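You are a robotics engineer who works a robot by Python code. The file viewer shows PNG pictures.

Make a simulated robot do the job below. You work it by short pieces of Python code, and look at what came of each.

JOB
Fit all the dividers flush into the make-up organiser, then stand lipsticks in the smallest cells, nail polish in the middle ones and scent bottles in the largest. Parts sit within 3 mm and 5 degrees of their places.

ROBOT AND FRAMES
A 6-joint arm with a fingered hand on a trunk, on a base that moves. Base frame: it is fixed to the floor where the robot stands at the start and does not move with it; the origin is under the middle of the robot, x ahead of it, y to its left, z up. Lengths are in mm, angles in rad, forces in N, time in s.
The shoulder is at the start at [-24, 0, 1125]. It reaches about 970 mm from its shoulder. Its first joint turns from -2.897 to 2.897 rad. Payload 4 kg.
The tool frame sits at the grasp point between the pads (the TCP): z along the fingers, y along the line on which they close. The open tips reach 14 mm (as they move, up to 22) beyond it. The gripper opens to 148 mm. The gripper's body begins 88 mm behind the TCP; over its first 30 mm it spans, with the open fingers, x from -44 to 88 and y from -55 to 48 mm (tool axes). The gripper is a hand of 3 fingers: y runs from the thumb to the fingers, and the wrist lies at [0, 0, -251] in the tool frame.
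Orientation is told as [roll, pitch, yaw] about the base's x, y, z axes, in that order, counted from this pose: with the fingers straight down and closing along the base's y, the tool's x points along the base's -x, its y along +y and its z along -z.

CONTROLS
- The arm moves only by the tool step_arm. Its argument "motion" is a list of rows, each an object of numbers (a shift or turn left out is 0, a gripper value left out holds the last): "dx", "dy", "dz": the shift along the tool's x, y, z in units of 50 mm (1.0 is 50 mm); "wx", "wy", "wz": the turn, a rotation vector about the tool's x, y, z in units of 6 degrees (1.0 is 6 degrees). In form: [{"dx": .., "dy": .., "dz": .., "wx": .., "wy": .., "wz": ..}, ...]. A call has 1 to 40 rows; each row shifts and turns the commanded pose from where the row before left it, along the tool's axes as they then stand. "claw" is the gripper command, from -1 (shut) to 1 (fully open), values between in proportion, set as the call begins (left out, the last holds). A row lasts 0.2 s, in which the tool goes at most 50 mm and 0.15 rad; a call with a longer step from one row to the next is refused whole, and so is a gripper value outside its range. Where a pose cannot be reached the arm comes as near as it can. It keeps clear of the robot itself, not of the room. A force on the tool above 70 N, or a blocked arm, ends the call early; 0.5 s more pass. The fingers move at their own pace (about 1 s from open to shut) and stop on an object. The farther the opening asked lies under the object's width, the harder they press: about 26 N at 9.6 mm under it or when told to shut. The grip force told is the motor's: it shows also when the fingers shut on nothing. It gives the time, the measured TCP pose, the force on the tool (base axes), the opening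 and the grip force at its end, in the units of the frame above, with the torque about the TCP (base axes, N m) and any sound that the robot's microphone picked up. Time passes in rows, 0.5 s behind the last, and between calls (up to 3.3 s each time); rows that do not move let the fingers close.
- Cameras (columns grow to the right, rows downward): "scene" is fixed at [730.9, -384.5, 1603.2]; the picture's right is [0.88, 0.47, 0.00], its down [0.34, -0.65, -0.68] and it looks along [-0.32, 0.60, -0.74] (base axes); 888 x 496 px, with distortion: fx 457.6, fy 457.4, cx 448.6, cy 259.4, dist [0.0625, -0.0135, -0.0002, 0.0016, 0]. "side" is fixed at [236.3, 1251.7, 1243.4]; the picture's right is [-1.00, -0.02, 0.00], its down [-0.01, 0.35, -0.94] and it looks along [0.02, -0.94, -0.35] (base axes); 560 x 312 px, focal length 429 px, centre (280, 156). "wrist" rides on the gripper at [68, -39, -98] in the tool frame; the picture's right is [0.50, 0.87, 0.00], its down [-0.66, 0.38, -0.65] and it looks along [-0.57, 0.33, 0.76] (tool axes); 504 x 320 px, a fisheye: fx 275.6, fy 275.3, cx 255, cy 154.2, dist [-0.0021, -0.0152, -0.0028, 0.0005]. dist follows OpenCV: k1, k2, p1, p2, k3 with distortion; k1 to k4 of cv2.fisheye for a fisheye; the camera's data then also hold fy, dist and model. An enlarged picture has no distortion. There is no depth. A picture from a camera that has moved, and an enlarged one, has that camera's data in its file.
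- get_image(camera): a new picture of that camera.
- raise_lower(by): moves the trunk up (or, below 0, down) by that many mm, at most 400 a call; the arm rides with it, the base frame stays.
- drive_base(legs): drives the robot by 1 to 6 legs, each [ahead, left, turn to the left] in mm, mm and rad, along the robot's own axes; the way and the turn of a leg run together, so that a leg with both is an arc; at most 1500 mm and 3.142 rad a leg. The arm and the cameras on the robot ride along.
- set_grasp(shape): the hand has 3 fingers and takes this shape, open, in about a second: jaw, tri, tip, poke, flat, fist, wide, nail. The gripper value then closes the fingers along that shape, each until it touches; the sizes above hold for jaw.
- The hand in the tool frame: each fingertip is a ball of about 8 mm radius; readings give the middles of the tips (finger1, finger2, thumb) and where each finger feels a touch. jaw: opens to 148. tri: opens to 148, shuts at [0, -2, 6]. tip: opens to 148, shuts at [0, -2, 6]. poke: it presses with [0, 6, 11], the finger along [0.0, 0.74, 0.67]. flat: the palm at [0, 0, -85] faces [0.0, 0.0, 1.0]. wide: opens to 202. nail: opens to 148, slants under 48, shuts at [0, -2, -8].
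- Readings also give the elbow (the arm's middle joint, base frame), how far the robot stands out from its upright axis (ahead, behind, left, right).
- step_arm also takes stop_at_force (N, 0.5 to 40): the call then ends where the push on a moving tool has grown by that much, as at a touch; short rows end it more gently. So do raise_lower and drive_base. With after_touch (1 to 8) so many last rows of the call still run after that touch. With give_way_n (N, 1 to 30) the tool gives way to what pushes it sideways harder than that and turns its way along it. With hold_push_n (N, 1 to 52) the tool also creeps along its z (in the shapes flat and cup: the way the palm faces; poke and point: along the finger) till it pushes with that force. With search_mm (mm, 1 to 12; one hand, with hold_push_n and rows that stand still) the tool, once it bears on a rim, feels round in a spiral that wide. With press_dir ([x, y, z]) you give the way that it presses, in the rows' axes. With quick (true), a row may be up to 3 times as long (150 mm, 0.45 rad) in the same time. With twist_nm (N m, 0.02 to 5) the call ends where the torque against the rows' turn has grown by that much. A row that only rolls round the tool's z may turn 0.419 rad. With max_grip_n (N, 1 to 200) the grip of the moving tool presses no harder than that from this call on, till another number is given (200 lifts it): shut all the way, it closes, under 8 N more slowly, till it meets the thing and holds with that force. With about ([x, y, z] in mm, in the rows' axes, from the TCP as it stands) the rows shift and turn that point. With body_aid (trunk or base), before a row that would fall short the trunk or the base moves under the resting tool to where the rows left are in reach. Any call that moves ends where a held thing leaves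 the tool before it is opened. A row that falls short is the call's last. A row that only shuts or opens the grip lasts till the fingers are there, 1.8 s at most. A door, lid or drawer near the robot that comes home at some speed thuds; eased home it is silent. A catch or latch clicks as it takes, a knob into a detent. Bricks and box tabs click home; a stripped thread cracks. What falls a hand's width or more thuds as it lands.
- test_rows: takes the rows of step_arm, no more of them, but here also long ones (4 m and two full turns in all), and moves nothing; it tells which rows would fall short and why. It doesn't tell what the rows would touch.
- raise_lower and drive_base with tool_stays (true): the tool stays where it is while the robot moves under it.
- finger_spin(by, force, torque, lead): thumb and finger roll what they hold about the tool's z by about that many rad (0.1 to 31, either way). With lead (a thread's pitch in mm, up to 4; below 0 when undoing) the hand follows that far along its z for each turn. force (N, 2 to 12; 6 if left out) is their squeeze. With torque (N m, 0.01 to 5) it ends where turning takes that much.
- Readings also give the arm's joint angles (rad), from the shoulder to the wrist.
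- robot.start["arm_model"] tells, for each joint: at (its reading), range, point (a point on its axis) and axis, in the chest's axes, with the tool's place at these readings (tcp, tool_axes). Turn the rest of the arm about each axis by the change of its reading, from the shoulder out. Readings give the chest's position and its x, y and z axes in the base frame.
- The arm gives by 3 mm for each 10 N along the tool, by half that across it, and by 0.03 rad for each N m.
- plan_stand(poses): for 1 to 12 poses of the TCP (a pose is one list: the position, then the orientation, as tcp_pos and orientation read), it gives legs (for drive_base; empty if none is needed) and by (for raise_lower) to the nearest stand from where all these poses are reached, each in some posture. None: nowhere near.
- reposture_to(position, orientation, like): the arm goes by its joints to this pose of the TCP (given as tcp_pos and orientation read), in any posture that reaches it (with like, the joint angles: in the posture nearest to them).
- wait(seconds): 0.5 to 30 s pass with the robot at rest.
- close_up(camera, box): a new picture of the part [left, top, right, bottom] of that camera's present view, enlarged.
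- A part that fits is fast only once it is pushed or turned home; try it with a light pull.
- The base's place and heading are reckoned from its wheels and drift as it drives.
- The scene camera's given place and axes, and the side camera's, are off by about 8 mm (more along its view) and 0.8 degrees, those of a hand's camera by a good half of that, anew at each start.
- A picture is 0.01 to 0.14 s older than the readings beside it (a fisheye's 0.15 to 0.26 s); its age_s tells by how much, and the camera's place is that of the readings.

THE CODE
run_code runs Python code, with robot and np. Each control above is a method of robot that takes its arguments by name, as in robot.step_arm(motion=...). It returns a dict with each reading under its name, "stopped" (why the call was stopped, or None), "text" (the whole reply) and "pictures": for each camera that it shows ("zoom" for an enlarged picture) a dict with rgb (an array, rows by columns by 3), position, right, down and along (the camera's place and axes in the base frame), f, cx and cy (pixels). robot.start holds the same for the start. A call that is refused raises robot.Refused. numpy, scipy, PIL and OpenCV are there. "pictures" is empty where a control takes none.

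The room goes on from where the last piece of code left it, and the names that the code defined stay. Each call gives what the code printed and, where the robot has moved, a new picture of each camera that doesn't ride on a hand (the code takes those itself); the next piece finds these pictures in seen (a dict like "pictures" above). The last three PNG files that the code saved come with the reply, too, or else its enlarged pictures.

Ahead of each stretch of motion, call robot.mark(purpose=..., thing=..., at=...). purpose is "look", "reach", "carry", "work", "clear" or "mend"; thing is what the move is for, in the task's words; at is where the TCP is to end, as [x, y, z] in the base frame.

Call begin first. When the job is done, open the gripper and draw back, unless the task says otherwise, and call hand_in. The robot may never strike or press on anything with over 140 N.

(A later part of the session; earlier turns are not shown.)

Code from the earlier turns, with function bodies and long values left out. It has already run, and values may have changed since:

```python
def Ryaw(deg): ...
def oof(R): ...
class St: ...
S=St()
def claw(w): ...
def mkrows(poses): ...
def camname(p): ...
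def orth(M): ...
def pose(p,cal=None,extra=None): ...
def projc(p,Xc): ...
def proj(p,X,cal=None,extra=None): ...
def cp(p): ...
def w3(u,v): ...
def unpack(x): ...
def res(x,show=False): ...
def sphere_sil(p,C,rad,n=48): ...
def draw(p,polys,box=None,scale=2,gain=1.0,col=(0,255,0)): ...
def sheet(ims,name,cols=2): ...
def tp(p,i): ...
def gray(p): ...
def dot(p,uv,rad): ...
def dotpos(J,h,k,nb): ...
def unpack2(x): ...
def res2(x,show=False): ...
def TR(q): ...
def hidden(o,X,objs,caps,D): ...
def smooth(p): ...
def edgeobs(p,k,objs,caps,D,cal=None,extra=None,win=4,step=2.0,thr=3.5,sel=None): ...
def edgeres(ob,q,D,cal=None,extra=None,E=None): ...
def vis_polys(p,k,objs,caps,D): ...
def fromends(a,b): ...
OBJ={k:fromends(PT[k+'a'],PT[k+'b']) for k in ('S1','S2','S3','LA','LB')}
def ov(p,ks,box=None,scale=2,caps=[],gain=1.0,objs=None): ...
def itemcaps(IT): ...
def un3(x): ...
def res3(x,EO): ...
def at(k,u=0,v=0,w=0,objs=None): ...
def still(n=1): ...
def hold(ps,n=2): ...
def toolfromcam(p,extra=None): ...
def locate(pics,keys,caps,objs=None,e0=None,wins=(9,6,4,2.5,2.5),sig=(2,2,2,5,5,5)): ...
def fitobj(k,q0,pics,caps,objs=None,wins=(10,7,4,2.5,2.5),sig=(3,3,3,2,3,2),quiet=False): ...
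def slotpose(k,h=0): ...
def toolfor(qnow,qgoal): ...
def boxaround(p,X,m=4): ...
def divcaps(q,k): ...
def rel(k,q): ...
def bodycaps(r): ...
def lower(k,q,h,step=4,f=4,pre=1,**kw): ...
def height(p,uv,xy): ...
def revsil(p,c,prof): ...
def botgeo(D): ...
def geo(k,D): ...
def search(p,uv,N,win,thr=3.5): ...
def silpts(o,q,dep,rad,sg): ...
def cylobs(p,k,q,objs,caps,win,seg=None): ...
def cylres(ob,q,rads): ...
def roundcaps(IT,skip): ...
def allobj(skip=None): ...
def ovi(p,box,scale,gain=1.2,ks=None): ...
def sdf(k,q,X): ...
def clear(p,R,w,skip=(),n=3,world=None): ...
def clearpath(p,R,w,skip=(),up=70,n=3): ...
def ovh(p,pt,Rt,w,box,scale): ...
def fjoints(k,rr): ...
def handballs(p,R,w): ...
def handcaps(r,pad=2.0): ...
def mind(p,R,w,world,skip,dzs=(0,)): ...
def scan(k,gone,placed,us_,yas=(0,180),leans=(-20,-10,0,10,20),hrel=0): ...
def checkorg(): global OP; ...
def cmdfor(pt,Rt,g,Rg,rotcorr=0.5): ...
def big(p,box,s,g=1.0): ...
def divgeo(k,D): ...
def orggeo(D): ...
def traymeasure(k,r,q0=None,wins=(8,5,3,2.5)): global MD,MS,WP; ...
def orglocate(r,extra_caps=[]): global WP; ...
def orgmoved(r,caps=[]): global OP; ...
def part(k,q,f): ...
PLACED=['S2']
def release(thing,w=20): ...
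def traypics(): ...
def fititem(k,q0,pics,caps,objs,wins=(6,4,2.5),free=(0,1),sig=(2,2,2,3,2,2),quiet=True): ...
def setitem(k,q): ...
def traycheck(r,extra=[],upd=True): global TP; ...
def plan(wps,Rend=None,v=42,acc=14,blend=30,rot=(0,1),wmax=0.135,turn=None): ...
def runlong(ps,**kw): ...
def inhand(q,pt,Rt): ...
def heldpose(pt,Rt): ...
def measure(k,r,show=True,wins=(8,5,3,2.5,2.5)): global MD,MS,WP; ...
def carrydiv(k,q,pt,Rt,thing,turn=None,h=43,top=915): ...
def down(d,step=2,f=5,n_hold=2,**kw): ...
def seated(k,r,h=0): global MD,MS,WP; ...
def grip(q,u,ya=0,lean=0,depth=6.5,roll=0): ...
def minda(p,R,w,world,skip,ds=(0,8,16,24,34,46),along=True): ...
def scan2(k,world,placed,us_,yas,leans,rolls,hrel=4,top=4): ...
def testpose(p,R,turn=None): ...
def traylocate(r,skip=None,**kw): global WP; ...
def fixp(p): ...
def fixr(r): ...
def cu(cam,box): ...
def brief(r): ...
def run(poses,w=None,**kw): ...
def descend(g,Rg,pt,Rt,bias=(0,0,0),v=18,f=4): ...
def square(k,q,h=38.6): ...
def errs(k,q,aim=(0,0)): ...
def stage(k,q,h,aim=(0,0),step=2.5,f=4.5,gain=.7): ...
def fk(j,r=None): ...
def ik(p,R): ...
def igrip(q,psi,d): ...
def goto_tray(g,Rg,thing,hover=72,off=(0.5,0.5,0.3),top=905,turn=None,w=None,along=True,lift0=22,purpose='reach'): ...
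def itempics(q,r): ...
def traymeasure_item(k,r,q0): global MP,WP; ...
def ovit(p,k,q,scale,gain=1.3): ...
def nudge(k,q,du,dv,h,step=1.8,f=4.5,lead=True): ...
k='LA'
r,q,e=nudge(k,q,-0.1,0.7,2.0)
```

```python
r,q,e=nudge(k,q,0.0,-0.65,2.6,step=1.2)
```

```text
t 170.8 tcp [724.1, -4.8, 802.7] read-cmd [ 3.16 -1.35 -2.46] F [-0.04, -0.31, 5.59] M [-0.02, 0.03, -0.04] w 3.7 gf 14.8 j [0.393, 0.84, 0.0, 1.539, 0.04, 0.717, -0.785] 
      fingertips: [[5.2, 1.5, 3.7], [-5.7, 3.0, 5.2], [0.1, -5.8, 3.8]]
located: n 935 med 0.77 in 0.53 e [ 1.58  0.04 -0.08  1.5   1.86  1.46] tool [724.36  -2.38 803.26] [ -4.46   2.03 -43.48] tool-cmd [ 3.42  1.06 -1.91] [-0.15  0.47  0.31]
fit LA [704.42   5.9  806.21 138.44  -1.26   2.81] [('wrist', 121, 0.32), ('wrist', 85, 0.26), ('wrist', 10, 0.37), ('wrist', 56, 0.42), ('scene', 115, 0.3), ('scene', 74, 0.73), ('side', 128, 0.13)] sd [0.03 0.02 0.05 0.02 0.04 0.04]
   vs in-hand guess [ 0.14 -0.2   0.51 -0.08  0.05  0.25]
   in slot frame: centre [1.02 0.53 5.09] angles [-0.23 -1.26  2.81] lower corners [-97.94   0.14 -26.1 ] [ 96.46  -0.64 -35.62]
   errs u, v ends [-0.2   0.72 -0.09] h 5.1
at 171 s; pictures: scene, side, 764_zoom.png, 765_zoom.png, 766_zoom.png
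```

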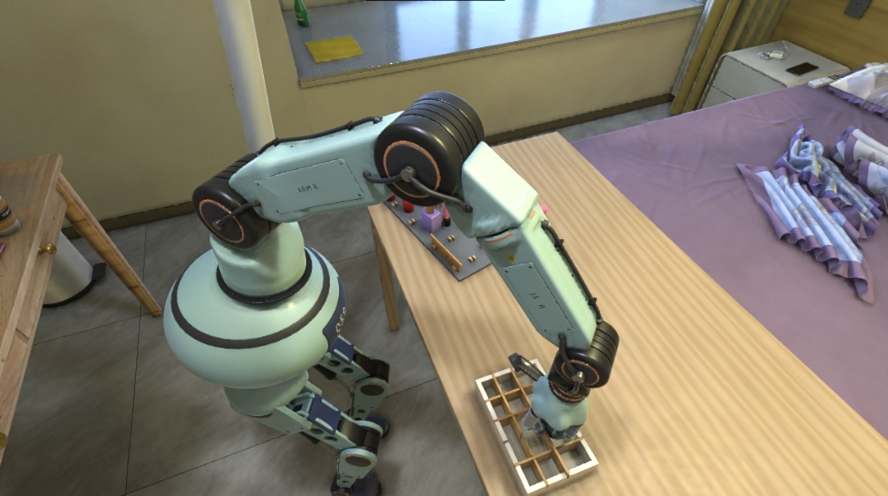

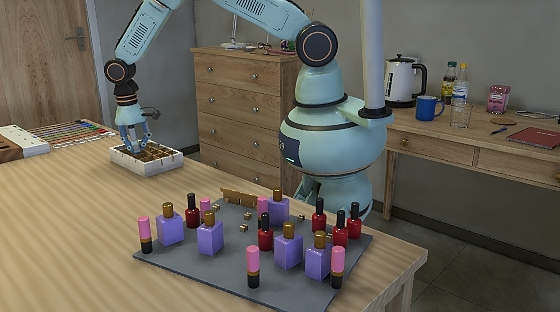

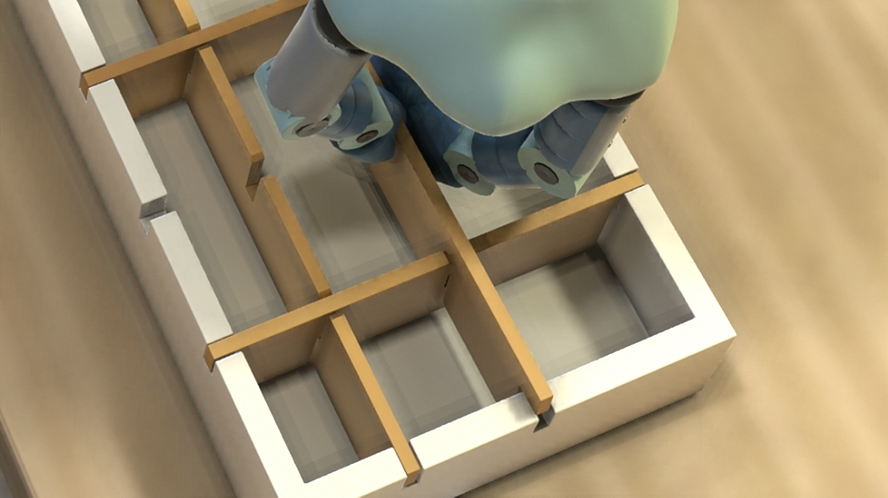

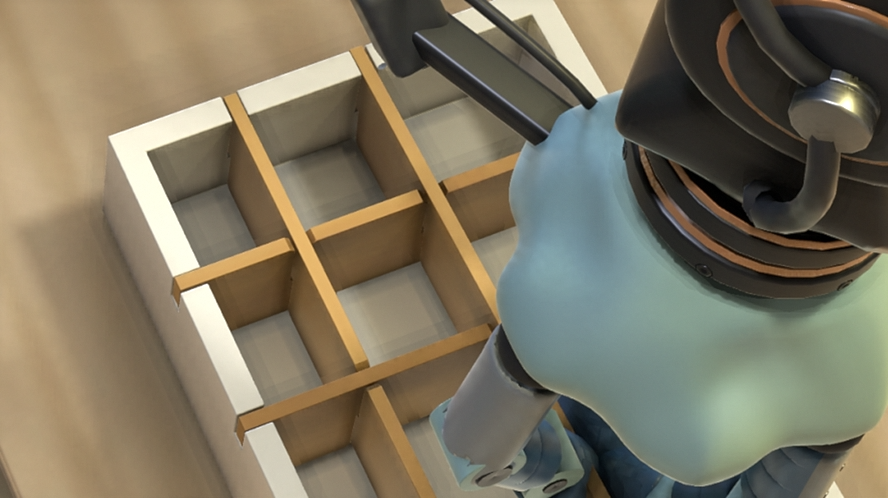

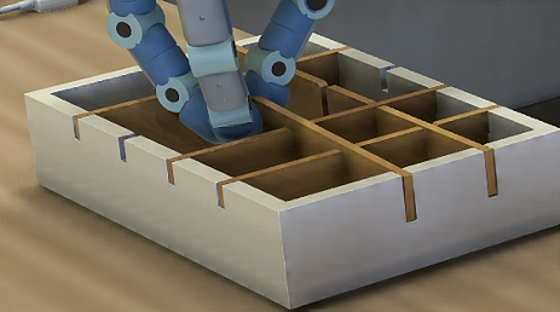

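```python
robot.mark(purpose='mend',thing='second long divider',at=(S.p+[0,0,3]).tolist())
c,R=TR(slotpose(k));p0=S.p.copy()
r=run(hold([(p0+[0,0,2.0],S.R),(p0+[0,0,3.2]+R@[0,-0.25,0],S.R)],2))
q=measure(k,r,show=False);print(errs(k,q))
```

```text
t 171.6 tcp [723.8, -4.0, 804.9] read-cmd [ 2.69 -0.74 -3.46] F [-0.15, 0.23, -0.11] M [0.0, -0.01, 0.02] w 3.7 gf 14.5 j [0.393, 0.836, 0.0, 1.541, 0.04, 0.719, -0.787] 
      fingertips: [[5.2, 1.5, 3.7], [-5.7, 3.0, 5.2], [0.1, -5.8, 3.8]]
located: n 923 med 0.71 in 0.56 e [ 0.7   0.29 -0.76  0.01 -0.12  0.57] tool [724.32  -2.34 804.42] [ -4.43   2.02 -43.49] tool-cmd [ 3.21  0.92 -3.94] [-0.11  0.46  0.3 ]
fit LA [704.3    5.91 806.81 138.41  -1.57   3.  ] [('wrist', 115, 0.24), ('wrist', 73, 0.3), ('wrist', 10, 0.26), ('wrist', 56, 0.43), ('scene', 115, 0.27), ('scene', 72, 0.76), ('side', 127, 0.13)] sd [0.03 0.03 0.04 0.01 0.04 0.04]
   vs in-hand guess [-0.08 -0.04 -0.56 -0.01 -0.27  0.19]
   in slot frame: centre [1.12 0.6  5.69] angles [-0.26 -1.57  3.  ] lower corners [-97.95   0.06 -25.15] [ 96.41  -0.81 -35.35]
(np.float64(-0.19270186856543028), np.float64(0.7833233904814435), np.float64(-0.11944809659607536))
at 172 s; pictures: scene, side, 776_zoom.png, 777_zoom.png, 778_zoom.png
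```

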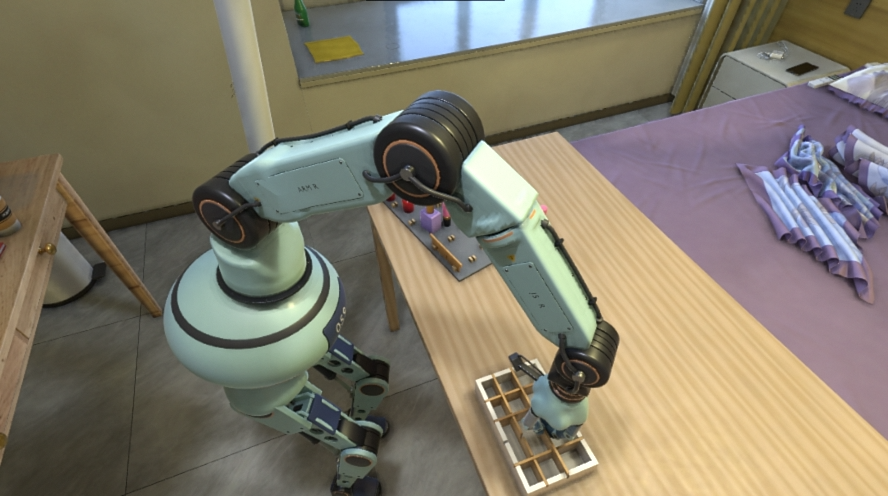

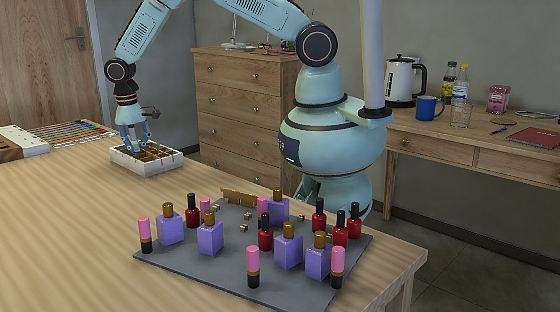

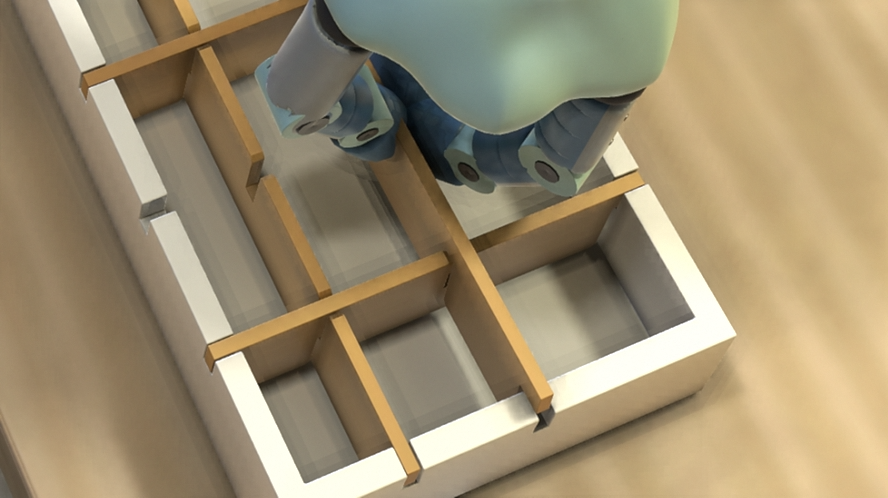

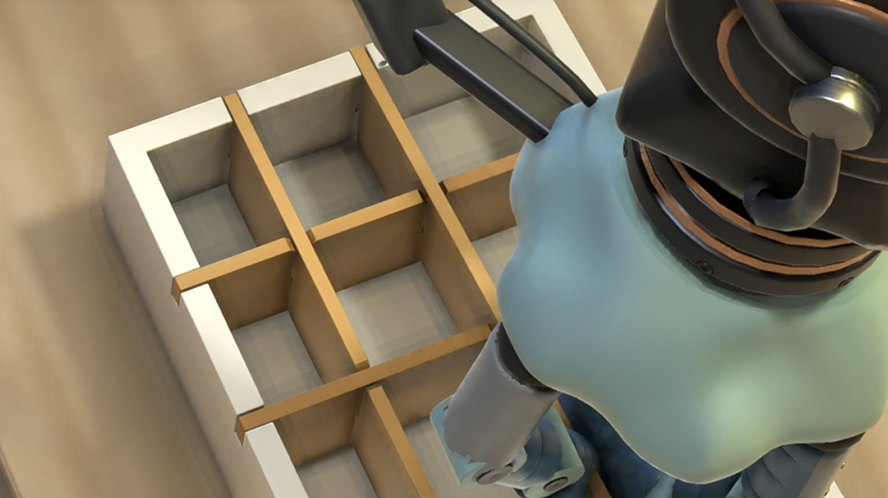

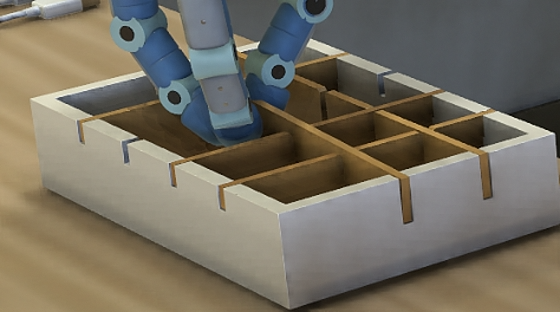

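```python
r=run(hold([(S.p+R@[0,-0.7,0],S.R)],2))
q=measure(k,r,show=False);print(errs(k,q))
```

```text
t 172.3 tcp [723.4, -3.1, 805.9] read-cmd [ 1.83 -0.37 -2.46] F [-0.62, 0.05, -0.01] M [-0.02, 0.05, 0.01] w 3.7 gf 15.1 j [0.391, 0.838, 0.0, 1.538, 0.04, 0.721, -0.787] 
      fingertips: [[5.2, 1.5, 3.7], [-5.7, 3.0, 5.2], [0.1, -5.8, 3.8]]
located: n 923 med 0.59 in 0.65 e [-1.16  0.79 -1.22 -2.7   0.58 -1.19] tool [724.91  -1.94 804.48] [ -4.52   1.96 -43.54] tool-cmd [ 3.34  0.8  -3.89] [-0.21  0.4   0.25]
fit LA [704.88   6.18 806.87 138.76  -1.61   2.46] [('wrist', 112, 0.22), ('wrist', 76, 0.23), ('wrist', 10, 0.14), ('wrist', 51, 0.47), ('scene', 112, 0.22), ('scene', 68, 0.64), ('side', 126, 0.12)] sd [0.04 0.03 0.04 0.01 0.04 0.04]
   vs in-hand guess [-0.02 -0.15  0.01  0.39 -0.14 -0.6 ]
   in slot frame: centre [0.87 0.02 5.75] angles [ 0.09 -1.61  2.46] lower corners [-97.9   -1.15 -26.02] [ 96.55  -0.84 -34.38]
(np.float64(-0.2044543894623765), np.float64(-0.4229826447108453), np.float64(-0.10191915208886672))
at 172 s; pictures: scene, side, 788_zoom.png, 789_zoom.png, 790_zoom.png
```

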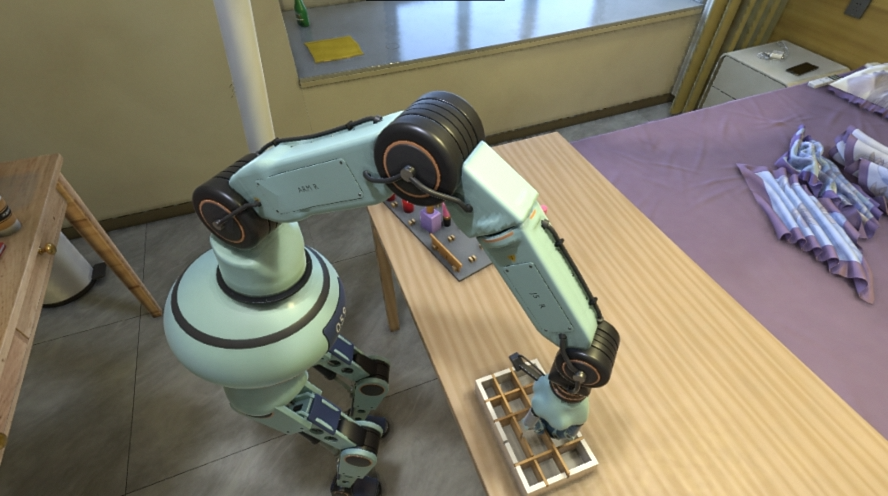

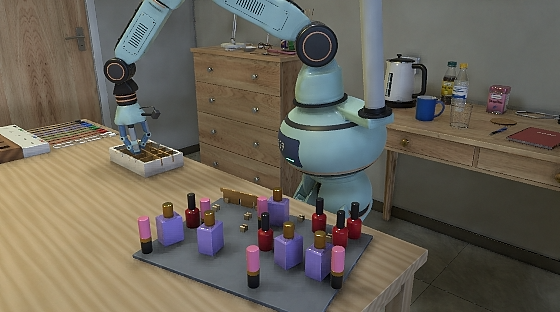

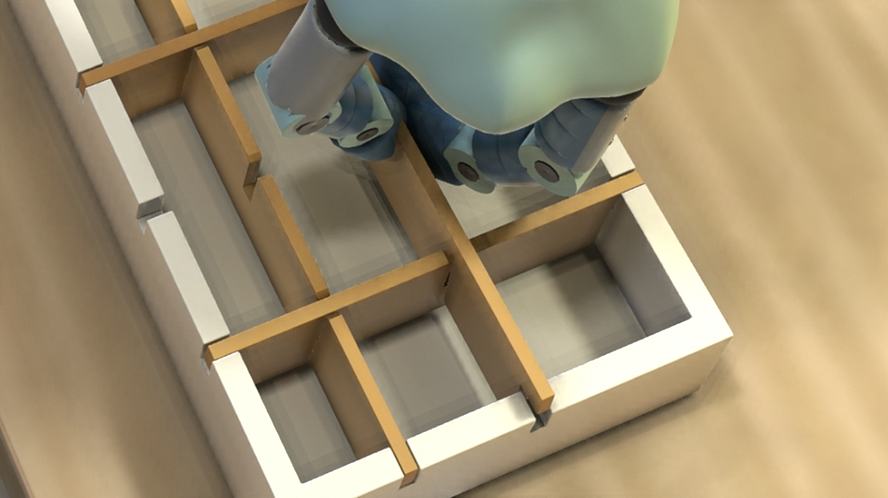

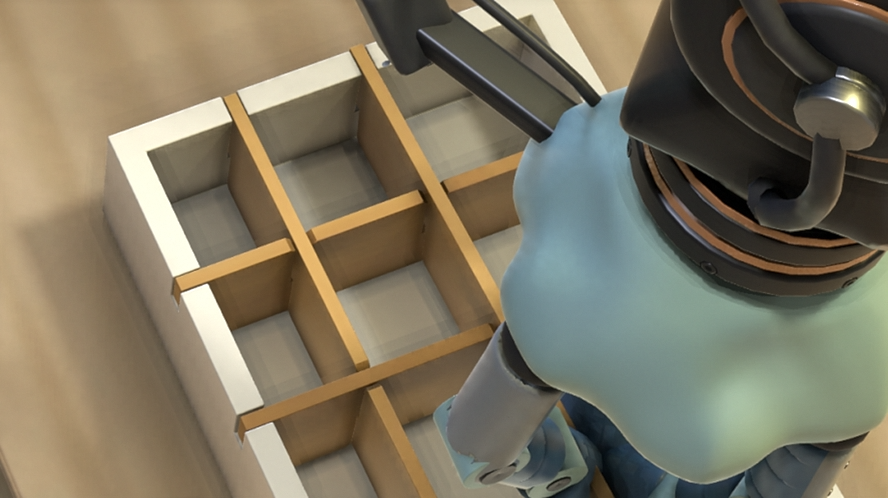

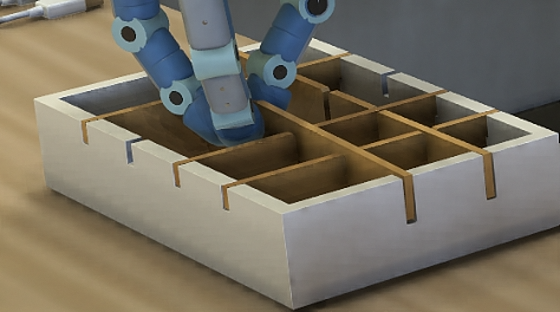

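```python
robot.mark(purpose='carry',thing='second long divider',at=(S.p-[0,0,4]).tolist())
r,q,e=nudge(k,q,0.0,0.24,1.8,step=1.0,f=3.5)
```

```text
t 173.7 tcp [723.1, -4.1, 805.1] read-cmd [ 1.69 -1.19  0.69] F [-1.2, -1.1, 0.5] M [-0.03, 0.01, 0.0] w 3.7 gf 14.6 j [0.391, 0.84, 0.0, 1.538, 0.04, 0.719, -0.785] STOP stopped in row 5: the force on the tool changed by as much as was aske
      fingertips: [[5.2, 1.5, 3.7], [-5.7, 3.0, 5.2], [0.1, -5.8, 3.8]]
located: n 920 med 0.53 in 0.7 e [ 0.82 -0.34 -0.66  0.68 -0.88 -1.32] tool [724.89  -1.75 803.67] [ -4.42   2.09 -43.45] tool-cmd [ 1.79  2.35 -1.43] [-0.11  0.52  0.34]
fit LA [704.53   6.53 806.15 138.84  -1.46   2.81] [('wrist', 113, 0.21), ('wrist', 77, 0.23), ('wrist', 9, 0.15), ('wrist', 52, 0.39), ('scene', 109, 0.22), ('scene', 71, 0.28), ('side', 128, 0.12)] sd [0.03 0.03 0.04 0.01 0.03 0.04]
   vs in-hand guess [-0.32  0.2   0.05 -0.01  0.25  0.47]
   in slot frame: centre [ 1.36 -0.01  5.02] angles [ 0.17 -1.46  2.81] lower corners [-97.6   -1.23 -26.16] [ 96.8   -0.65 -35.69]
   errs u, v ends [ 0.14 -0.57  0.03] h 5.0
at 174 s; pictures: scene, side, 800_zoom.png, 801_zoom.png, 802_zoom.png
```

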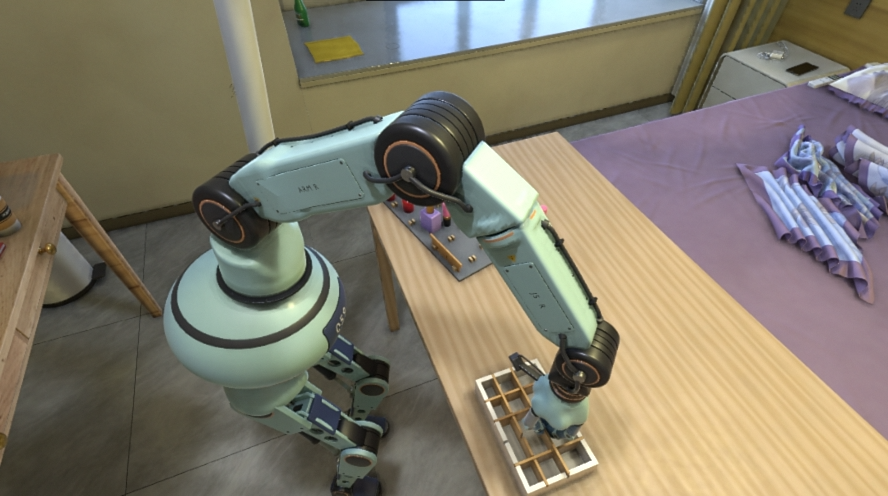

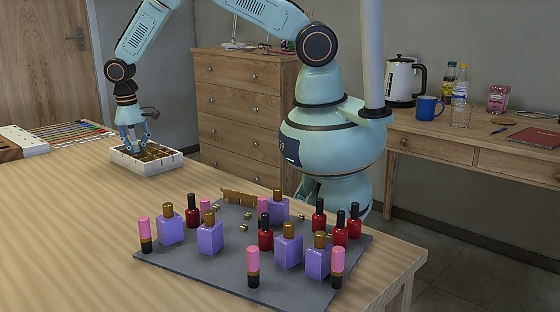

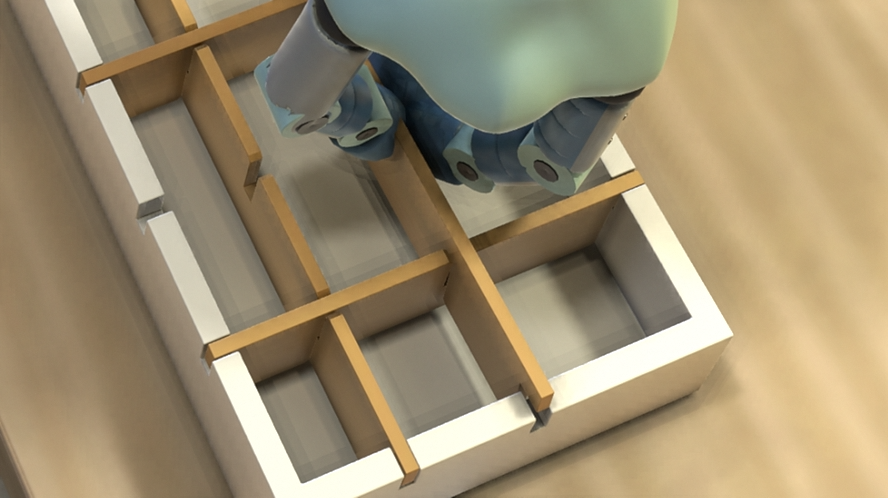

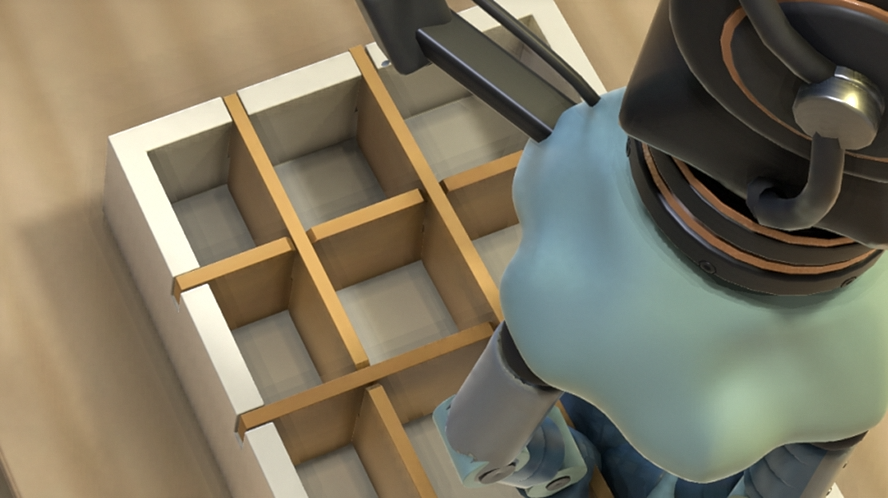

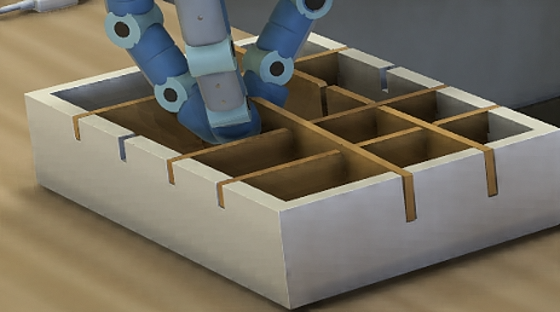

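```python
robot.mark(purpose='work',thing='second long divider',at=(S.p-[0,0,4]).tolist())
p0=S.p.copy()
ps=[(p0+R@[0,0.22*(i+1),0]-[0,0,min(1.0,0.5*(i+1))],S.R) for i in range(5)]
r=run(hold(ps,2))
q=measure(k,r,show=False);print(errs(k,q))
```

```text
t 175.3 tcp [723.8, -3.1, 804.5] read-cmd [ 3.44  0.98 -2.07] F [0.65, -0.09, 0.62] M [-0.02, 0.03, -0.01] w 3.7 gf 15.4 j [0.391, 0.84, 0.0, 1.541, 0.04, 0.717, -0.787] 
      fingertips: [[5.2, 1.5, 3.7], [-5.7, 3.0, 5.2], [0.1, -5.8, 3.8]]
located: n 892 med 0.54 in 0.7 e [ 1.32  0.13 -0.63  1.24 -0.47 -0.3 ] tool [724.53  -2.25 802.69] [ -4.35   2.03 -43.47] tool-cmd [ 4.17  1.83 -3.88] [-0.04  0.47  0.32]
fit LA [704.35   6.17 805.28 138.63  -1.54   2.3 ] [('wrist', 112, 0.28), ('wrist', 66, 0.22), ('wrist', 8, 0.24), ('wrist', 55, 0.37), ('scene', 107, 0.19), ('scene', 71, 0.25), ('side', 128, 0.08)] sd [0.03 0.02 0.04 0.01 0.04 0.04]
   vs in-hand guess [ 0.18  0.13  0.14 -0.18 -0.01 -0.56]
   in slot frame: centre [1.25 0.38 4.15] angles [-0.03 -1.54  2.3 ] lower corners [-97.44  -0.53 -27.89] [ 97.04  -0.65 -35.72]
(np.float64(0.24487263629943418), np.float64(0.1679610244013725), np.float64(0.04965525100471897))
at 175 s; pictures: scene, side, 812_zoom.png, 813_zoom.png, 814_zoom.png
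```

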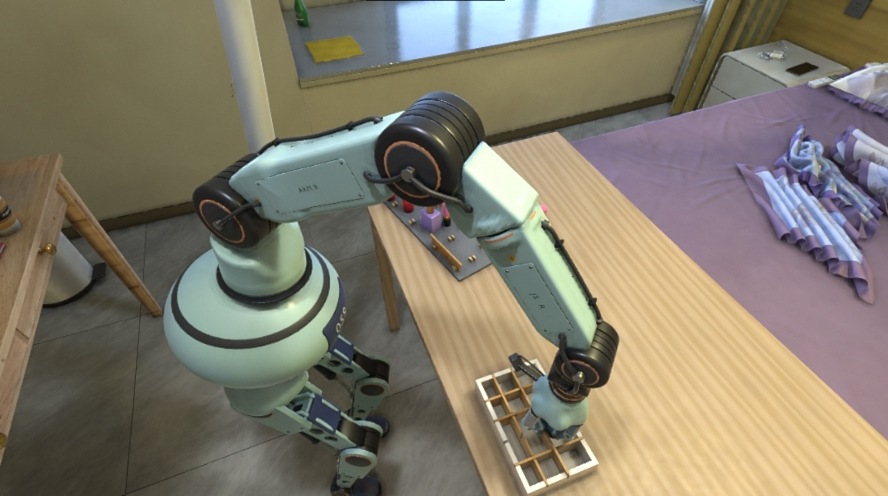

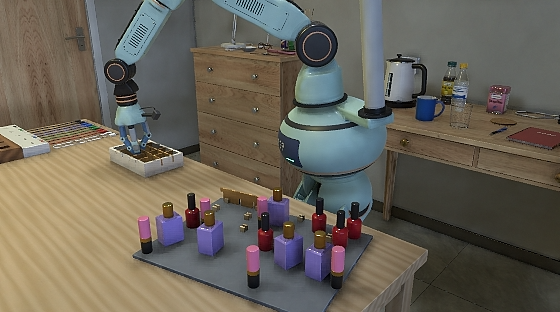

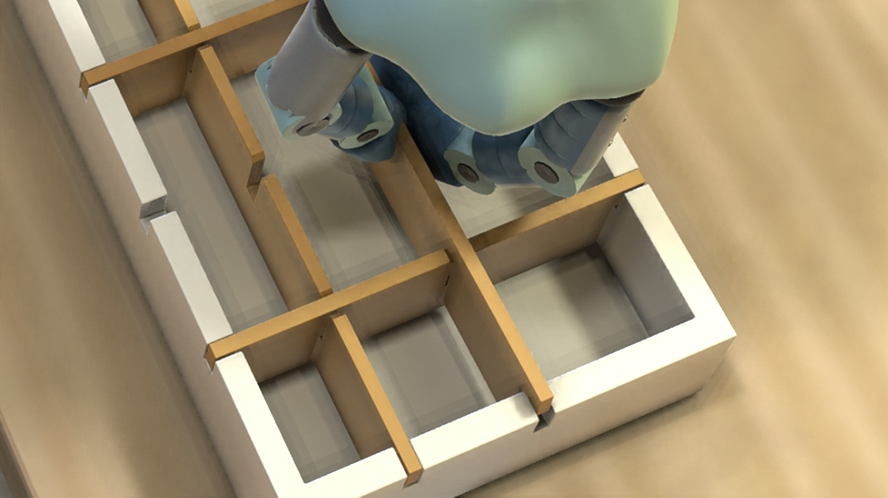

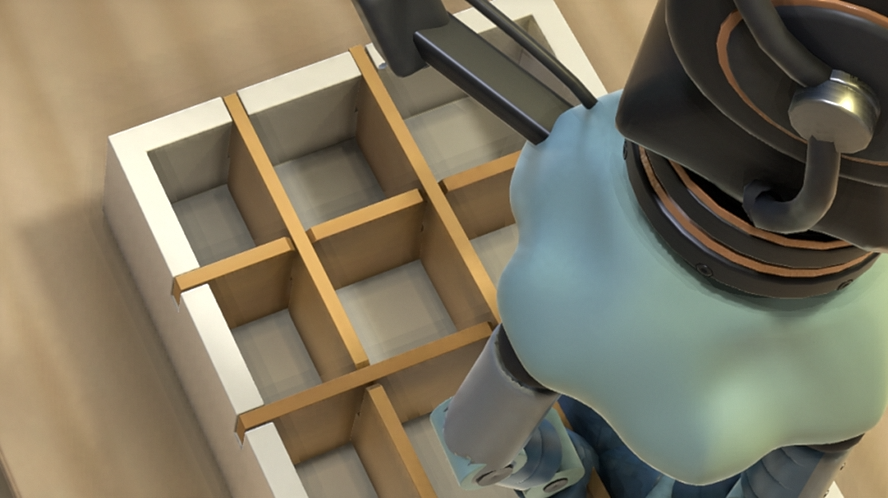

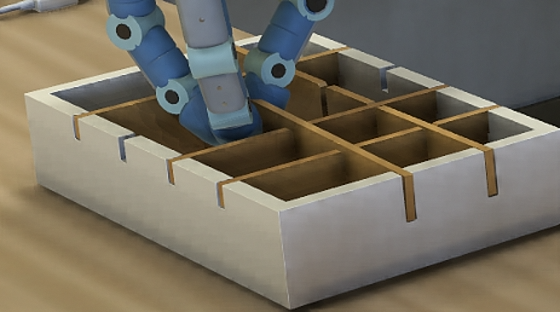

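```python
r=down(5.0,step=1.3,f=5)
q=measure(k,r,show=False);print(errs(k,q))
```

```text
t 176.7 tcp [724.4, -3.7, 798.6] read-cmd [ 4.04  0.38 -2.97] F [2.56, 0.51, 1.16] M [0.03, -0.01, 0.01] w 3.7 gf 14.6 j [0.393, 0.85, 0.0, 1.538, 0.042, 0.71, -0.789] 
      fingertips: [[5.2, 1.5, 3.7], [-5.7, 3.0, 5.2], [0.1, -5.8, 3.8]]
located: n 871 med 0.48 in 0.72 e [-0.35  0.1  -0.85  0.93  0.46 -0.93] tool [724.86  -2.7  798.04] [ -4.31   2.07 -43.46] tool-cmd [ 4.49  1.38 -3.53] [0.   0.51 0.33]
fit LA [704.76   5.92 801.42 138.15  -1.22   1.74] [('wrist', 106, 0.24), ('wrist', 59, 0.25), ('wrist', 8, 0.82), ('wrist', 47, 0.21), ('scene', 106, 0.22), ('scene', 47, 0.2), ('side', 64, 0.7)] sd [0.05 0.03 0.08 0.03 0.05 0.08]
   vs in-hand guess [ 0.08  0.21  0.79 -0.49  0.37 -0.53]
   in slot frame: centre [0.78 0.29 0.3 ] angles [-0.52 -1.22  1.74] lower corners [-97.59   0.42 -32.72] [ 96.95  -1.34 -38.63]
(np.float64(0.01722649975184982), np.float64(0.9971732109705921), np.float64(-0.8342758260689498))
at 177 s; pictures: scene, side, 824_zoom.png, 825_zoom.png, 826_zoom.png
```

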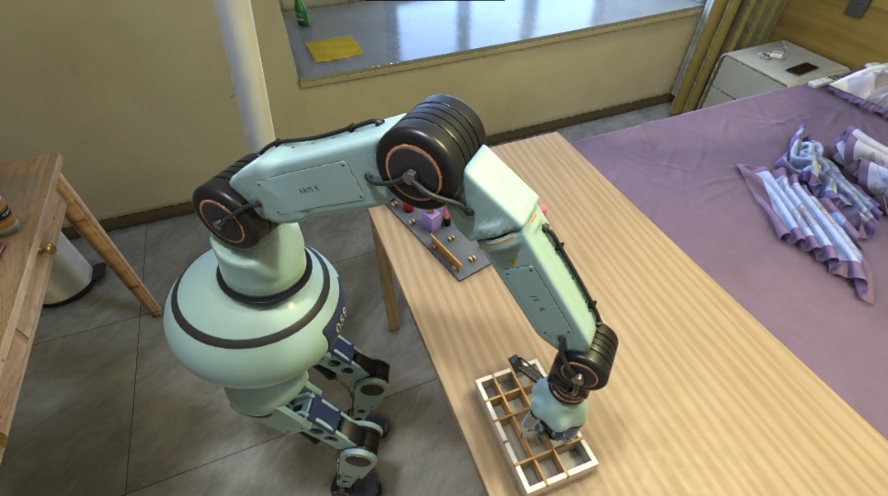

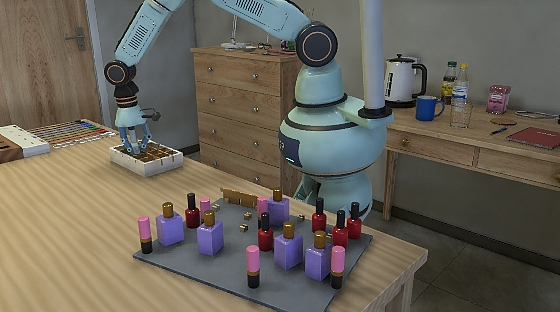

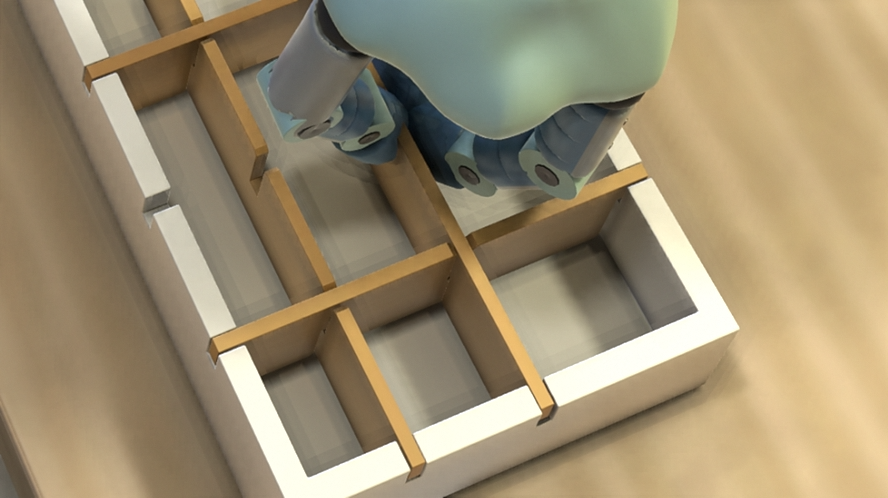

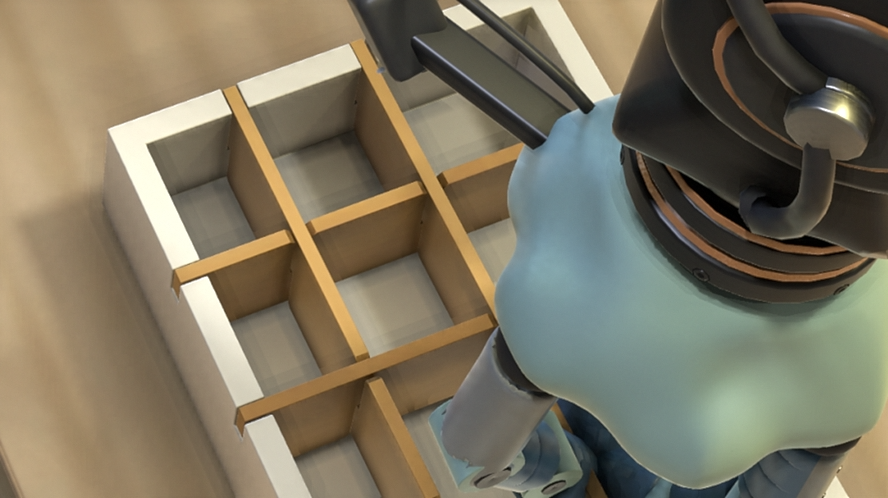

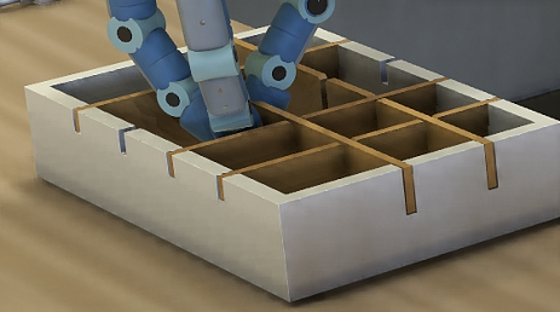

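```python
W2_={j:OBJ[j] for j in PLACED};W2_['O']=OBJ['O']
for w in (4,10,13,16): print(w,mind(*S.tool,w,W2_,[])[:3])
r=release('second long divider',13)
q=seated(k,r)
```

```text
4 [(4.3, 'S3', 'f2.1'), (6.0, 'S4', 'f1.1'), (13.5, 'LB', 'th.1')]
10 [(2.0, 'S3', 'f2.1'), (3.5, 'S4', 'f1.0'), (11.4, 'LB', 'th.0')]
13 [(0.8, 'S3', 'f2.1'), (2.3, 'S4', 'f1.0'), (10.3, 'LB', 'th.0')]
16 [(-0.2, 'S3', 'f2.1'), (1.1, 'S4', 'f1.0'), (9.3, 'LB', 'th.0')]
t 178.0 tcp [724.9, -2.3, 799.3] read-cmd [ 4.54  1.78 -2.27] F [3.84, 1.46, 0.48] M [0.0, -0.03, 0.05] w 12.3 gf 0.1 j [0.391, 0.85, 0.0, 1.536, 0.042, 0.709, -0.789] 
      fingertips: [[12.7, 6.8, 5.6], [-12.2, 7.0, 6.2], [-0.1, -10.6, 5.7]] | touch: [-, -, [-0.3, -9.7, 0.6]]
fit LA [704.86   5.77 801.21 138.7    0.18  -0.05] [('scene', 78, 0.15), ('scene', 100, 0.18), ('side', 130, 0.09)] sd [0.09 0.08 0.05 0.02 0.06 0.06]
   in slot frame: centre [0.61 0.34 0.09] angles [ 0.03  0.18 -0.05] lower corners [-96.67   0.4  -36.  ] [ 97.96   0.51 -35.83]
at 178 s; pictures: scene, side, 829_zoom.png, 830_zoom.png, 831_zoom.png
```

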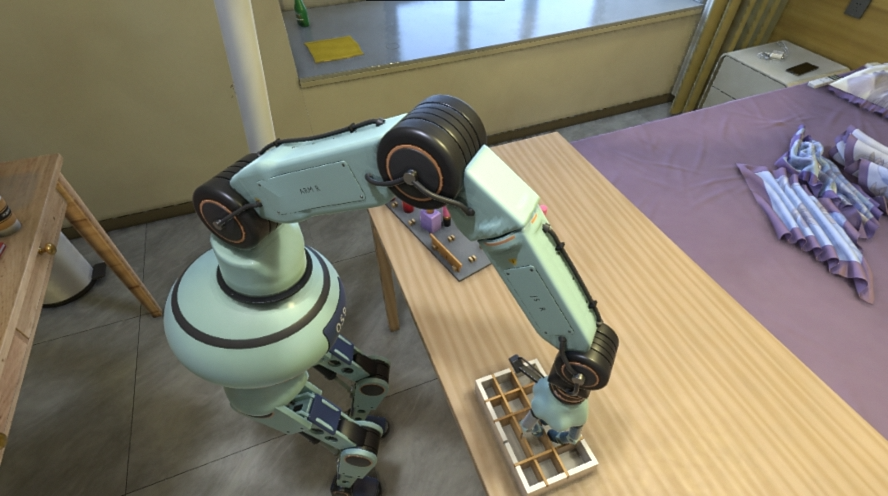

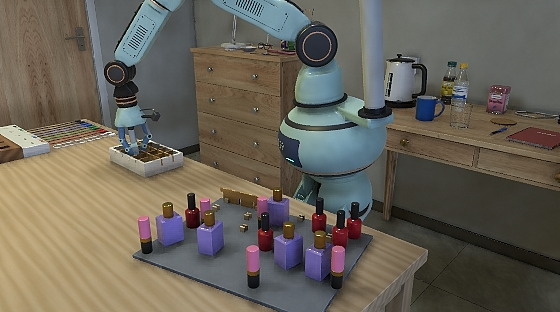

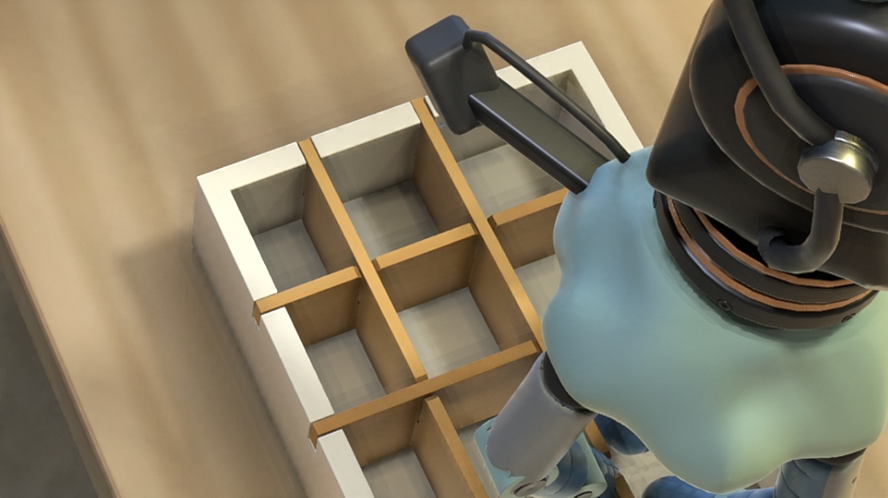

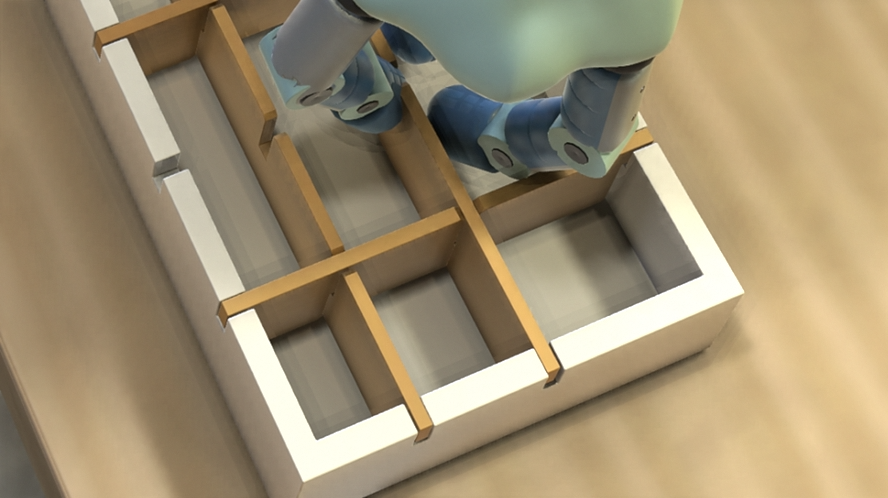

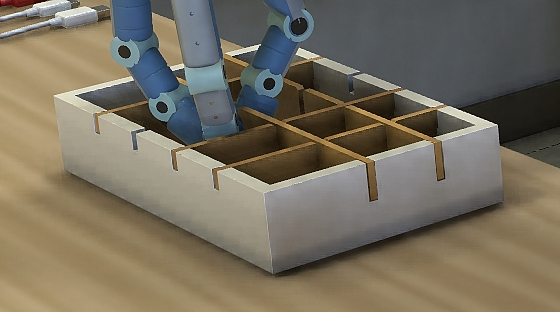

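```python
print(r['text'])
a=cu('wrist',[190,90,310,210]);b=cu('scene',[520,405,580,450]);c_=cu('side',[118,120,158,160])
```

```text
t: 178.0
tcp_pos: [724.7, 3.1, 799.3]
orientation: [-0.072, 0.035, -0.75]
contact_force: [5.4, 2.7, 2.0]
mean force: [3.84, 1.46, 0.48]
moment: [0.0, -0.03, 0.05]
width: 12.3
gripper_force: 0.1
shape: jaw
fingertips: [[12.7, 6.8, 5.6], [-12.2, 7.0, 6.2], [-0.1, -10.6, 5.7]]
touch: [-, -, [-0.3, -9.7, 0.6]]
joint angles: [0.391, 0.85, 0.0, 1.536, 0.042, 0.709, -0.789]
elbow: [507.5, 6.9, 1308.5]
joints allow a turn about the tool's z of: [3.665, -2.094]
trunk travel left (down, up): [-275.0, 42.0]
robot x, y, heading: [199.9, -17.5, 0.456]
stands out: [557.0, 278.0, 335.0, 272.0]
chest position: [151.5, -38.8, 1129.9]
chest axes: [[0.8894, 0.4375, -0.1326], [-0.4414, 0.8973, 0.0], [0.119, 0.0586, 0.9912]]
at 178 s; pictures: 833_zoom.png, 834_zoom.png, 835_zoom.png
```

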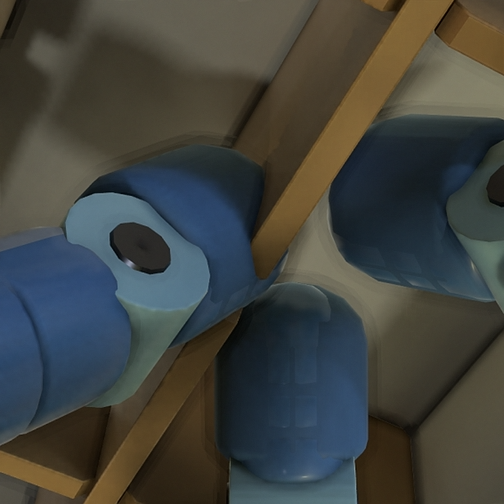

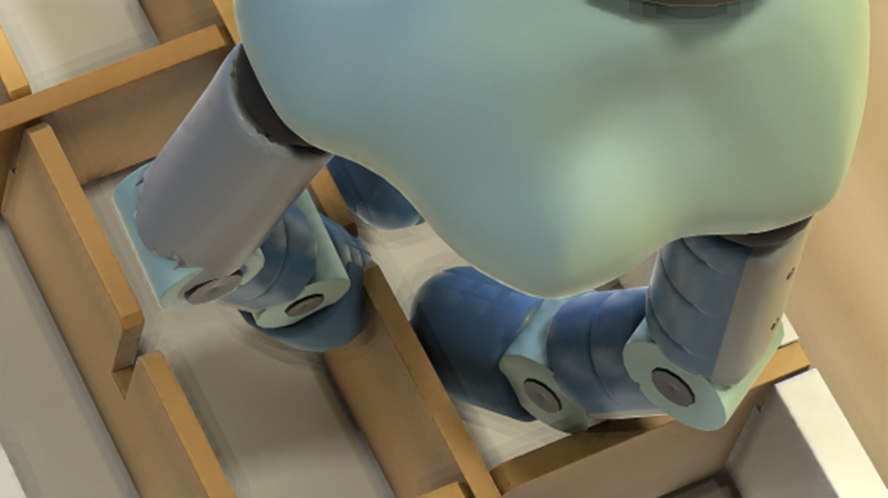

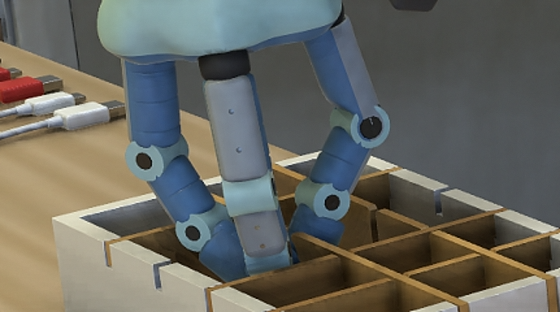

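```python
r=run(still(2));print(r['text'])
a=cu('wrist',[190,90,310,210])
```

```text
t 178.8 tcp [723.9, -3.9, 798.7] read-cmd [ 3.54  0.18 -2.87] F [1.92, 1.09, 0.56] M [0.0, 0.0, -0.02] w 14.0 gf 0.0 j [0.393, 0.85, 0.0, 1.539, 0.042, 0.709, -0.789] 
      fingertips: [[12.7, 6.8, 5.6], [-12.2, 7.0, 6.2], [-0.2, -17.4, 5.9]]
t: 178.8
tcp_pos: [723.7, 1.4, 798.7]
orientation: [-0.073, 0.037, -0.749]
contact_force: [0.6, 0.0, -0.3]
mean force: [1.92, 1.09, 0.56]
moment: [0.0, 0.0, -0.02]
width: 14.0
gripper_force: 0.0
shape: jaw
fingertips: [[12.7, 6.8, 5.6], [-12.2, 7.0, 6.2], [-0.2, -17.4, 5.9]]
joint angles: [0.393, 0.85, 0.0, 1.539, 0.042, 0.709, -0.789]
elbow: [506.7, 4.1, 1307.8]
joints allow a turn about the tool's z of: [3.665, -2.094]
trunk travel left (down, up): [-275.0, 42.0]
robot x, y, heading: [199.8, -17.5, 0.456]
stands out: [556.0, 278.0, 335.0, 272.0]
chest position: [151.0, -39.0, 1129.8]
chest axes: [[0.8895, 0.4374, -0.1323], [-0.4413, 0.8974, 0.0], [0.1187, 0.0584, 0.9912]]
at 179 s; pictures: scene, side, 837_zoom.png
```

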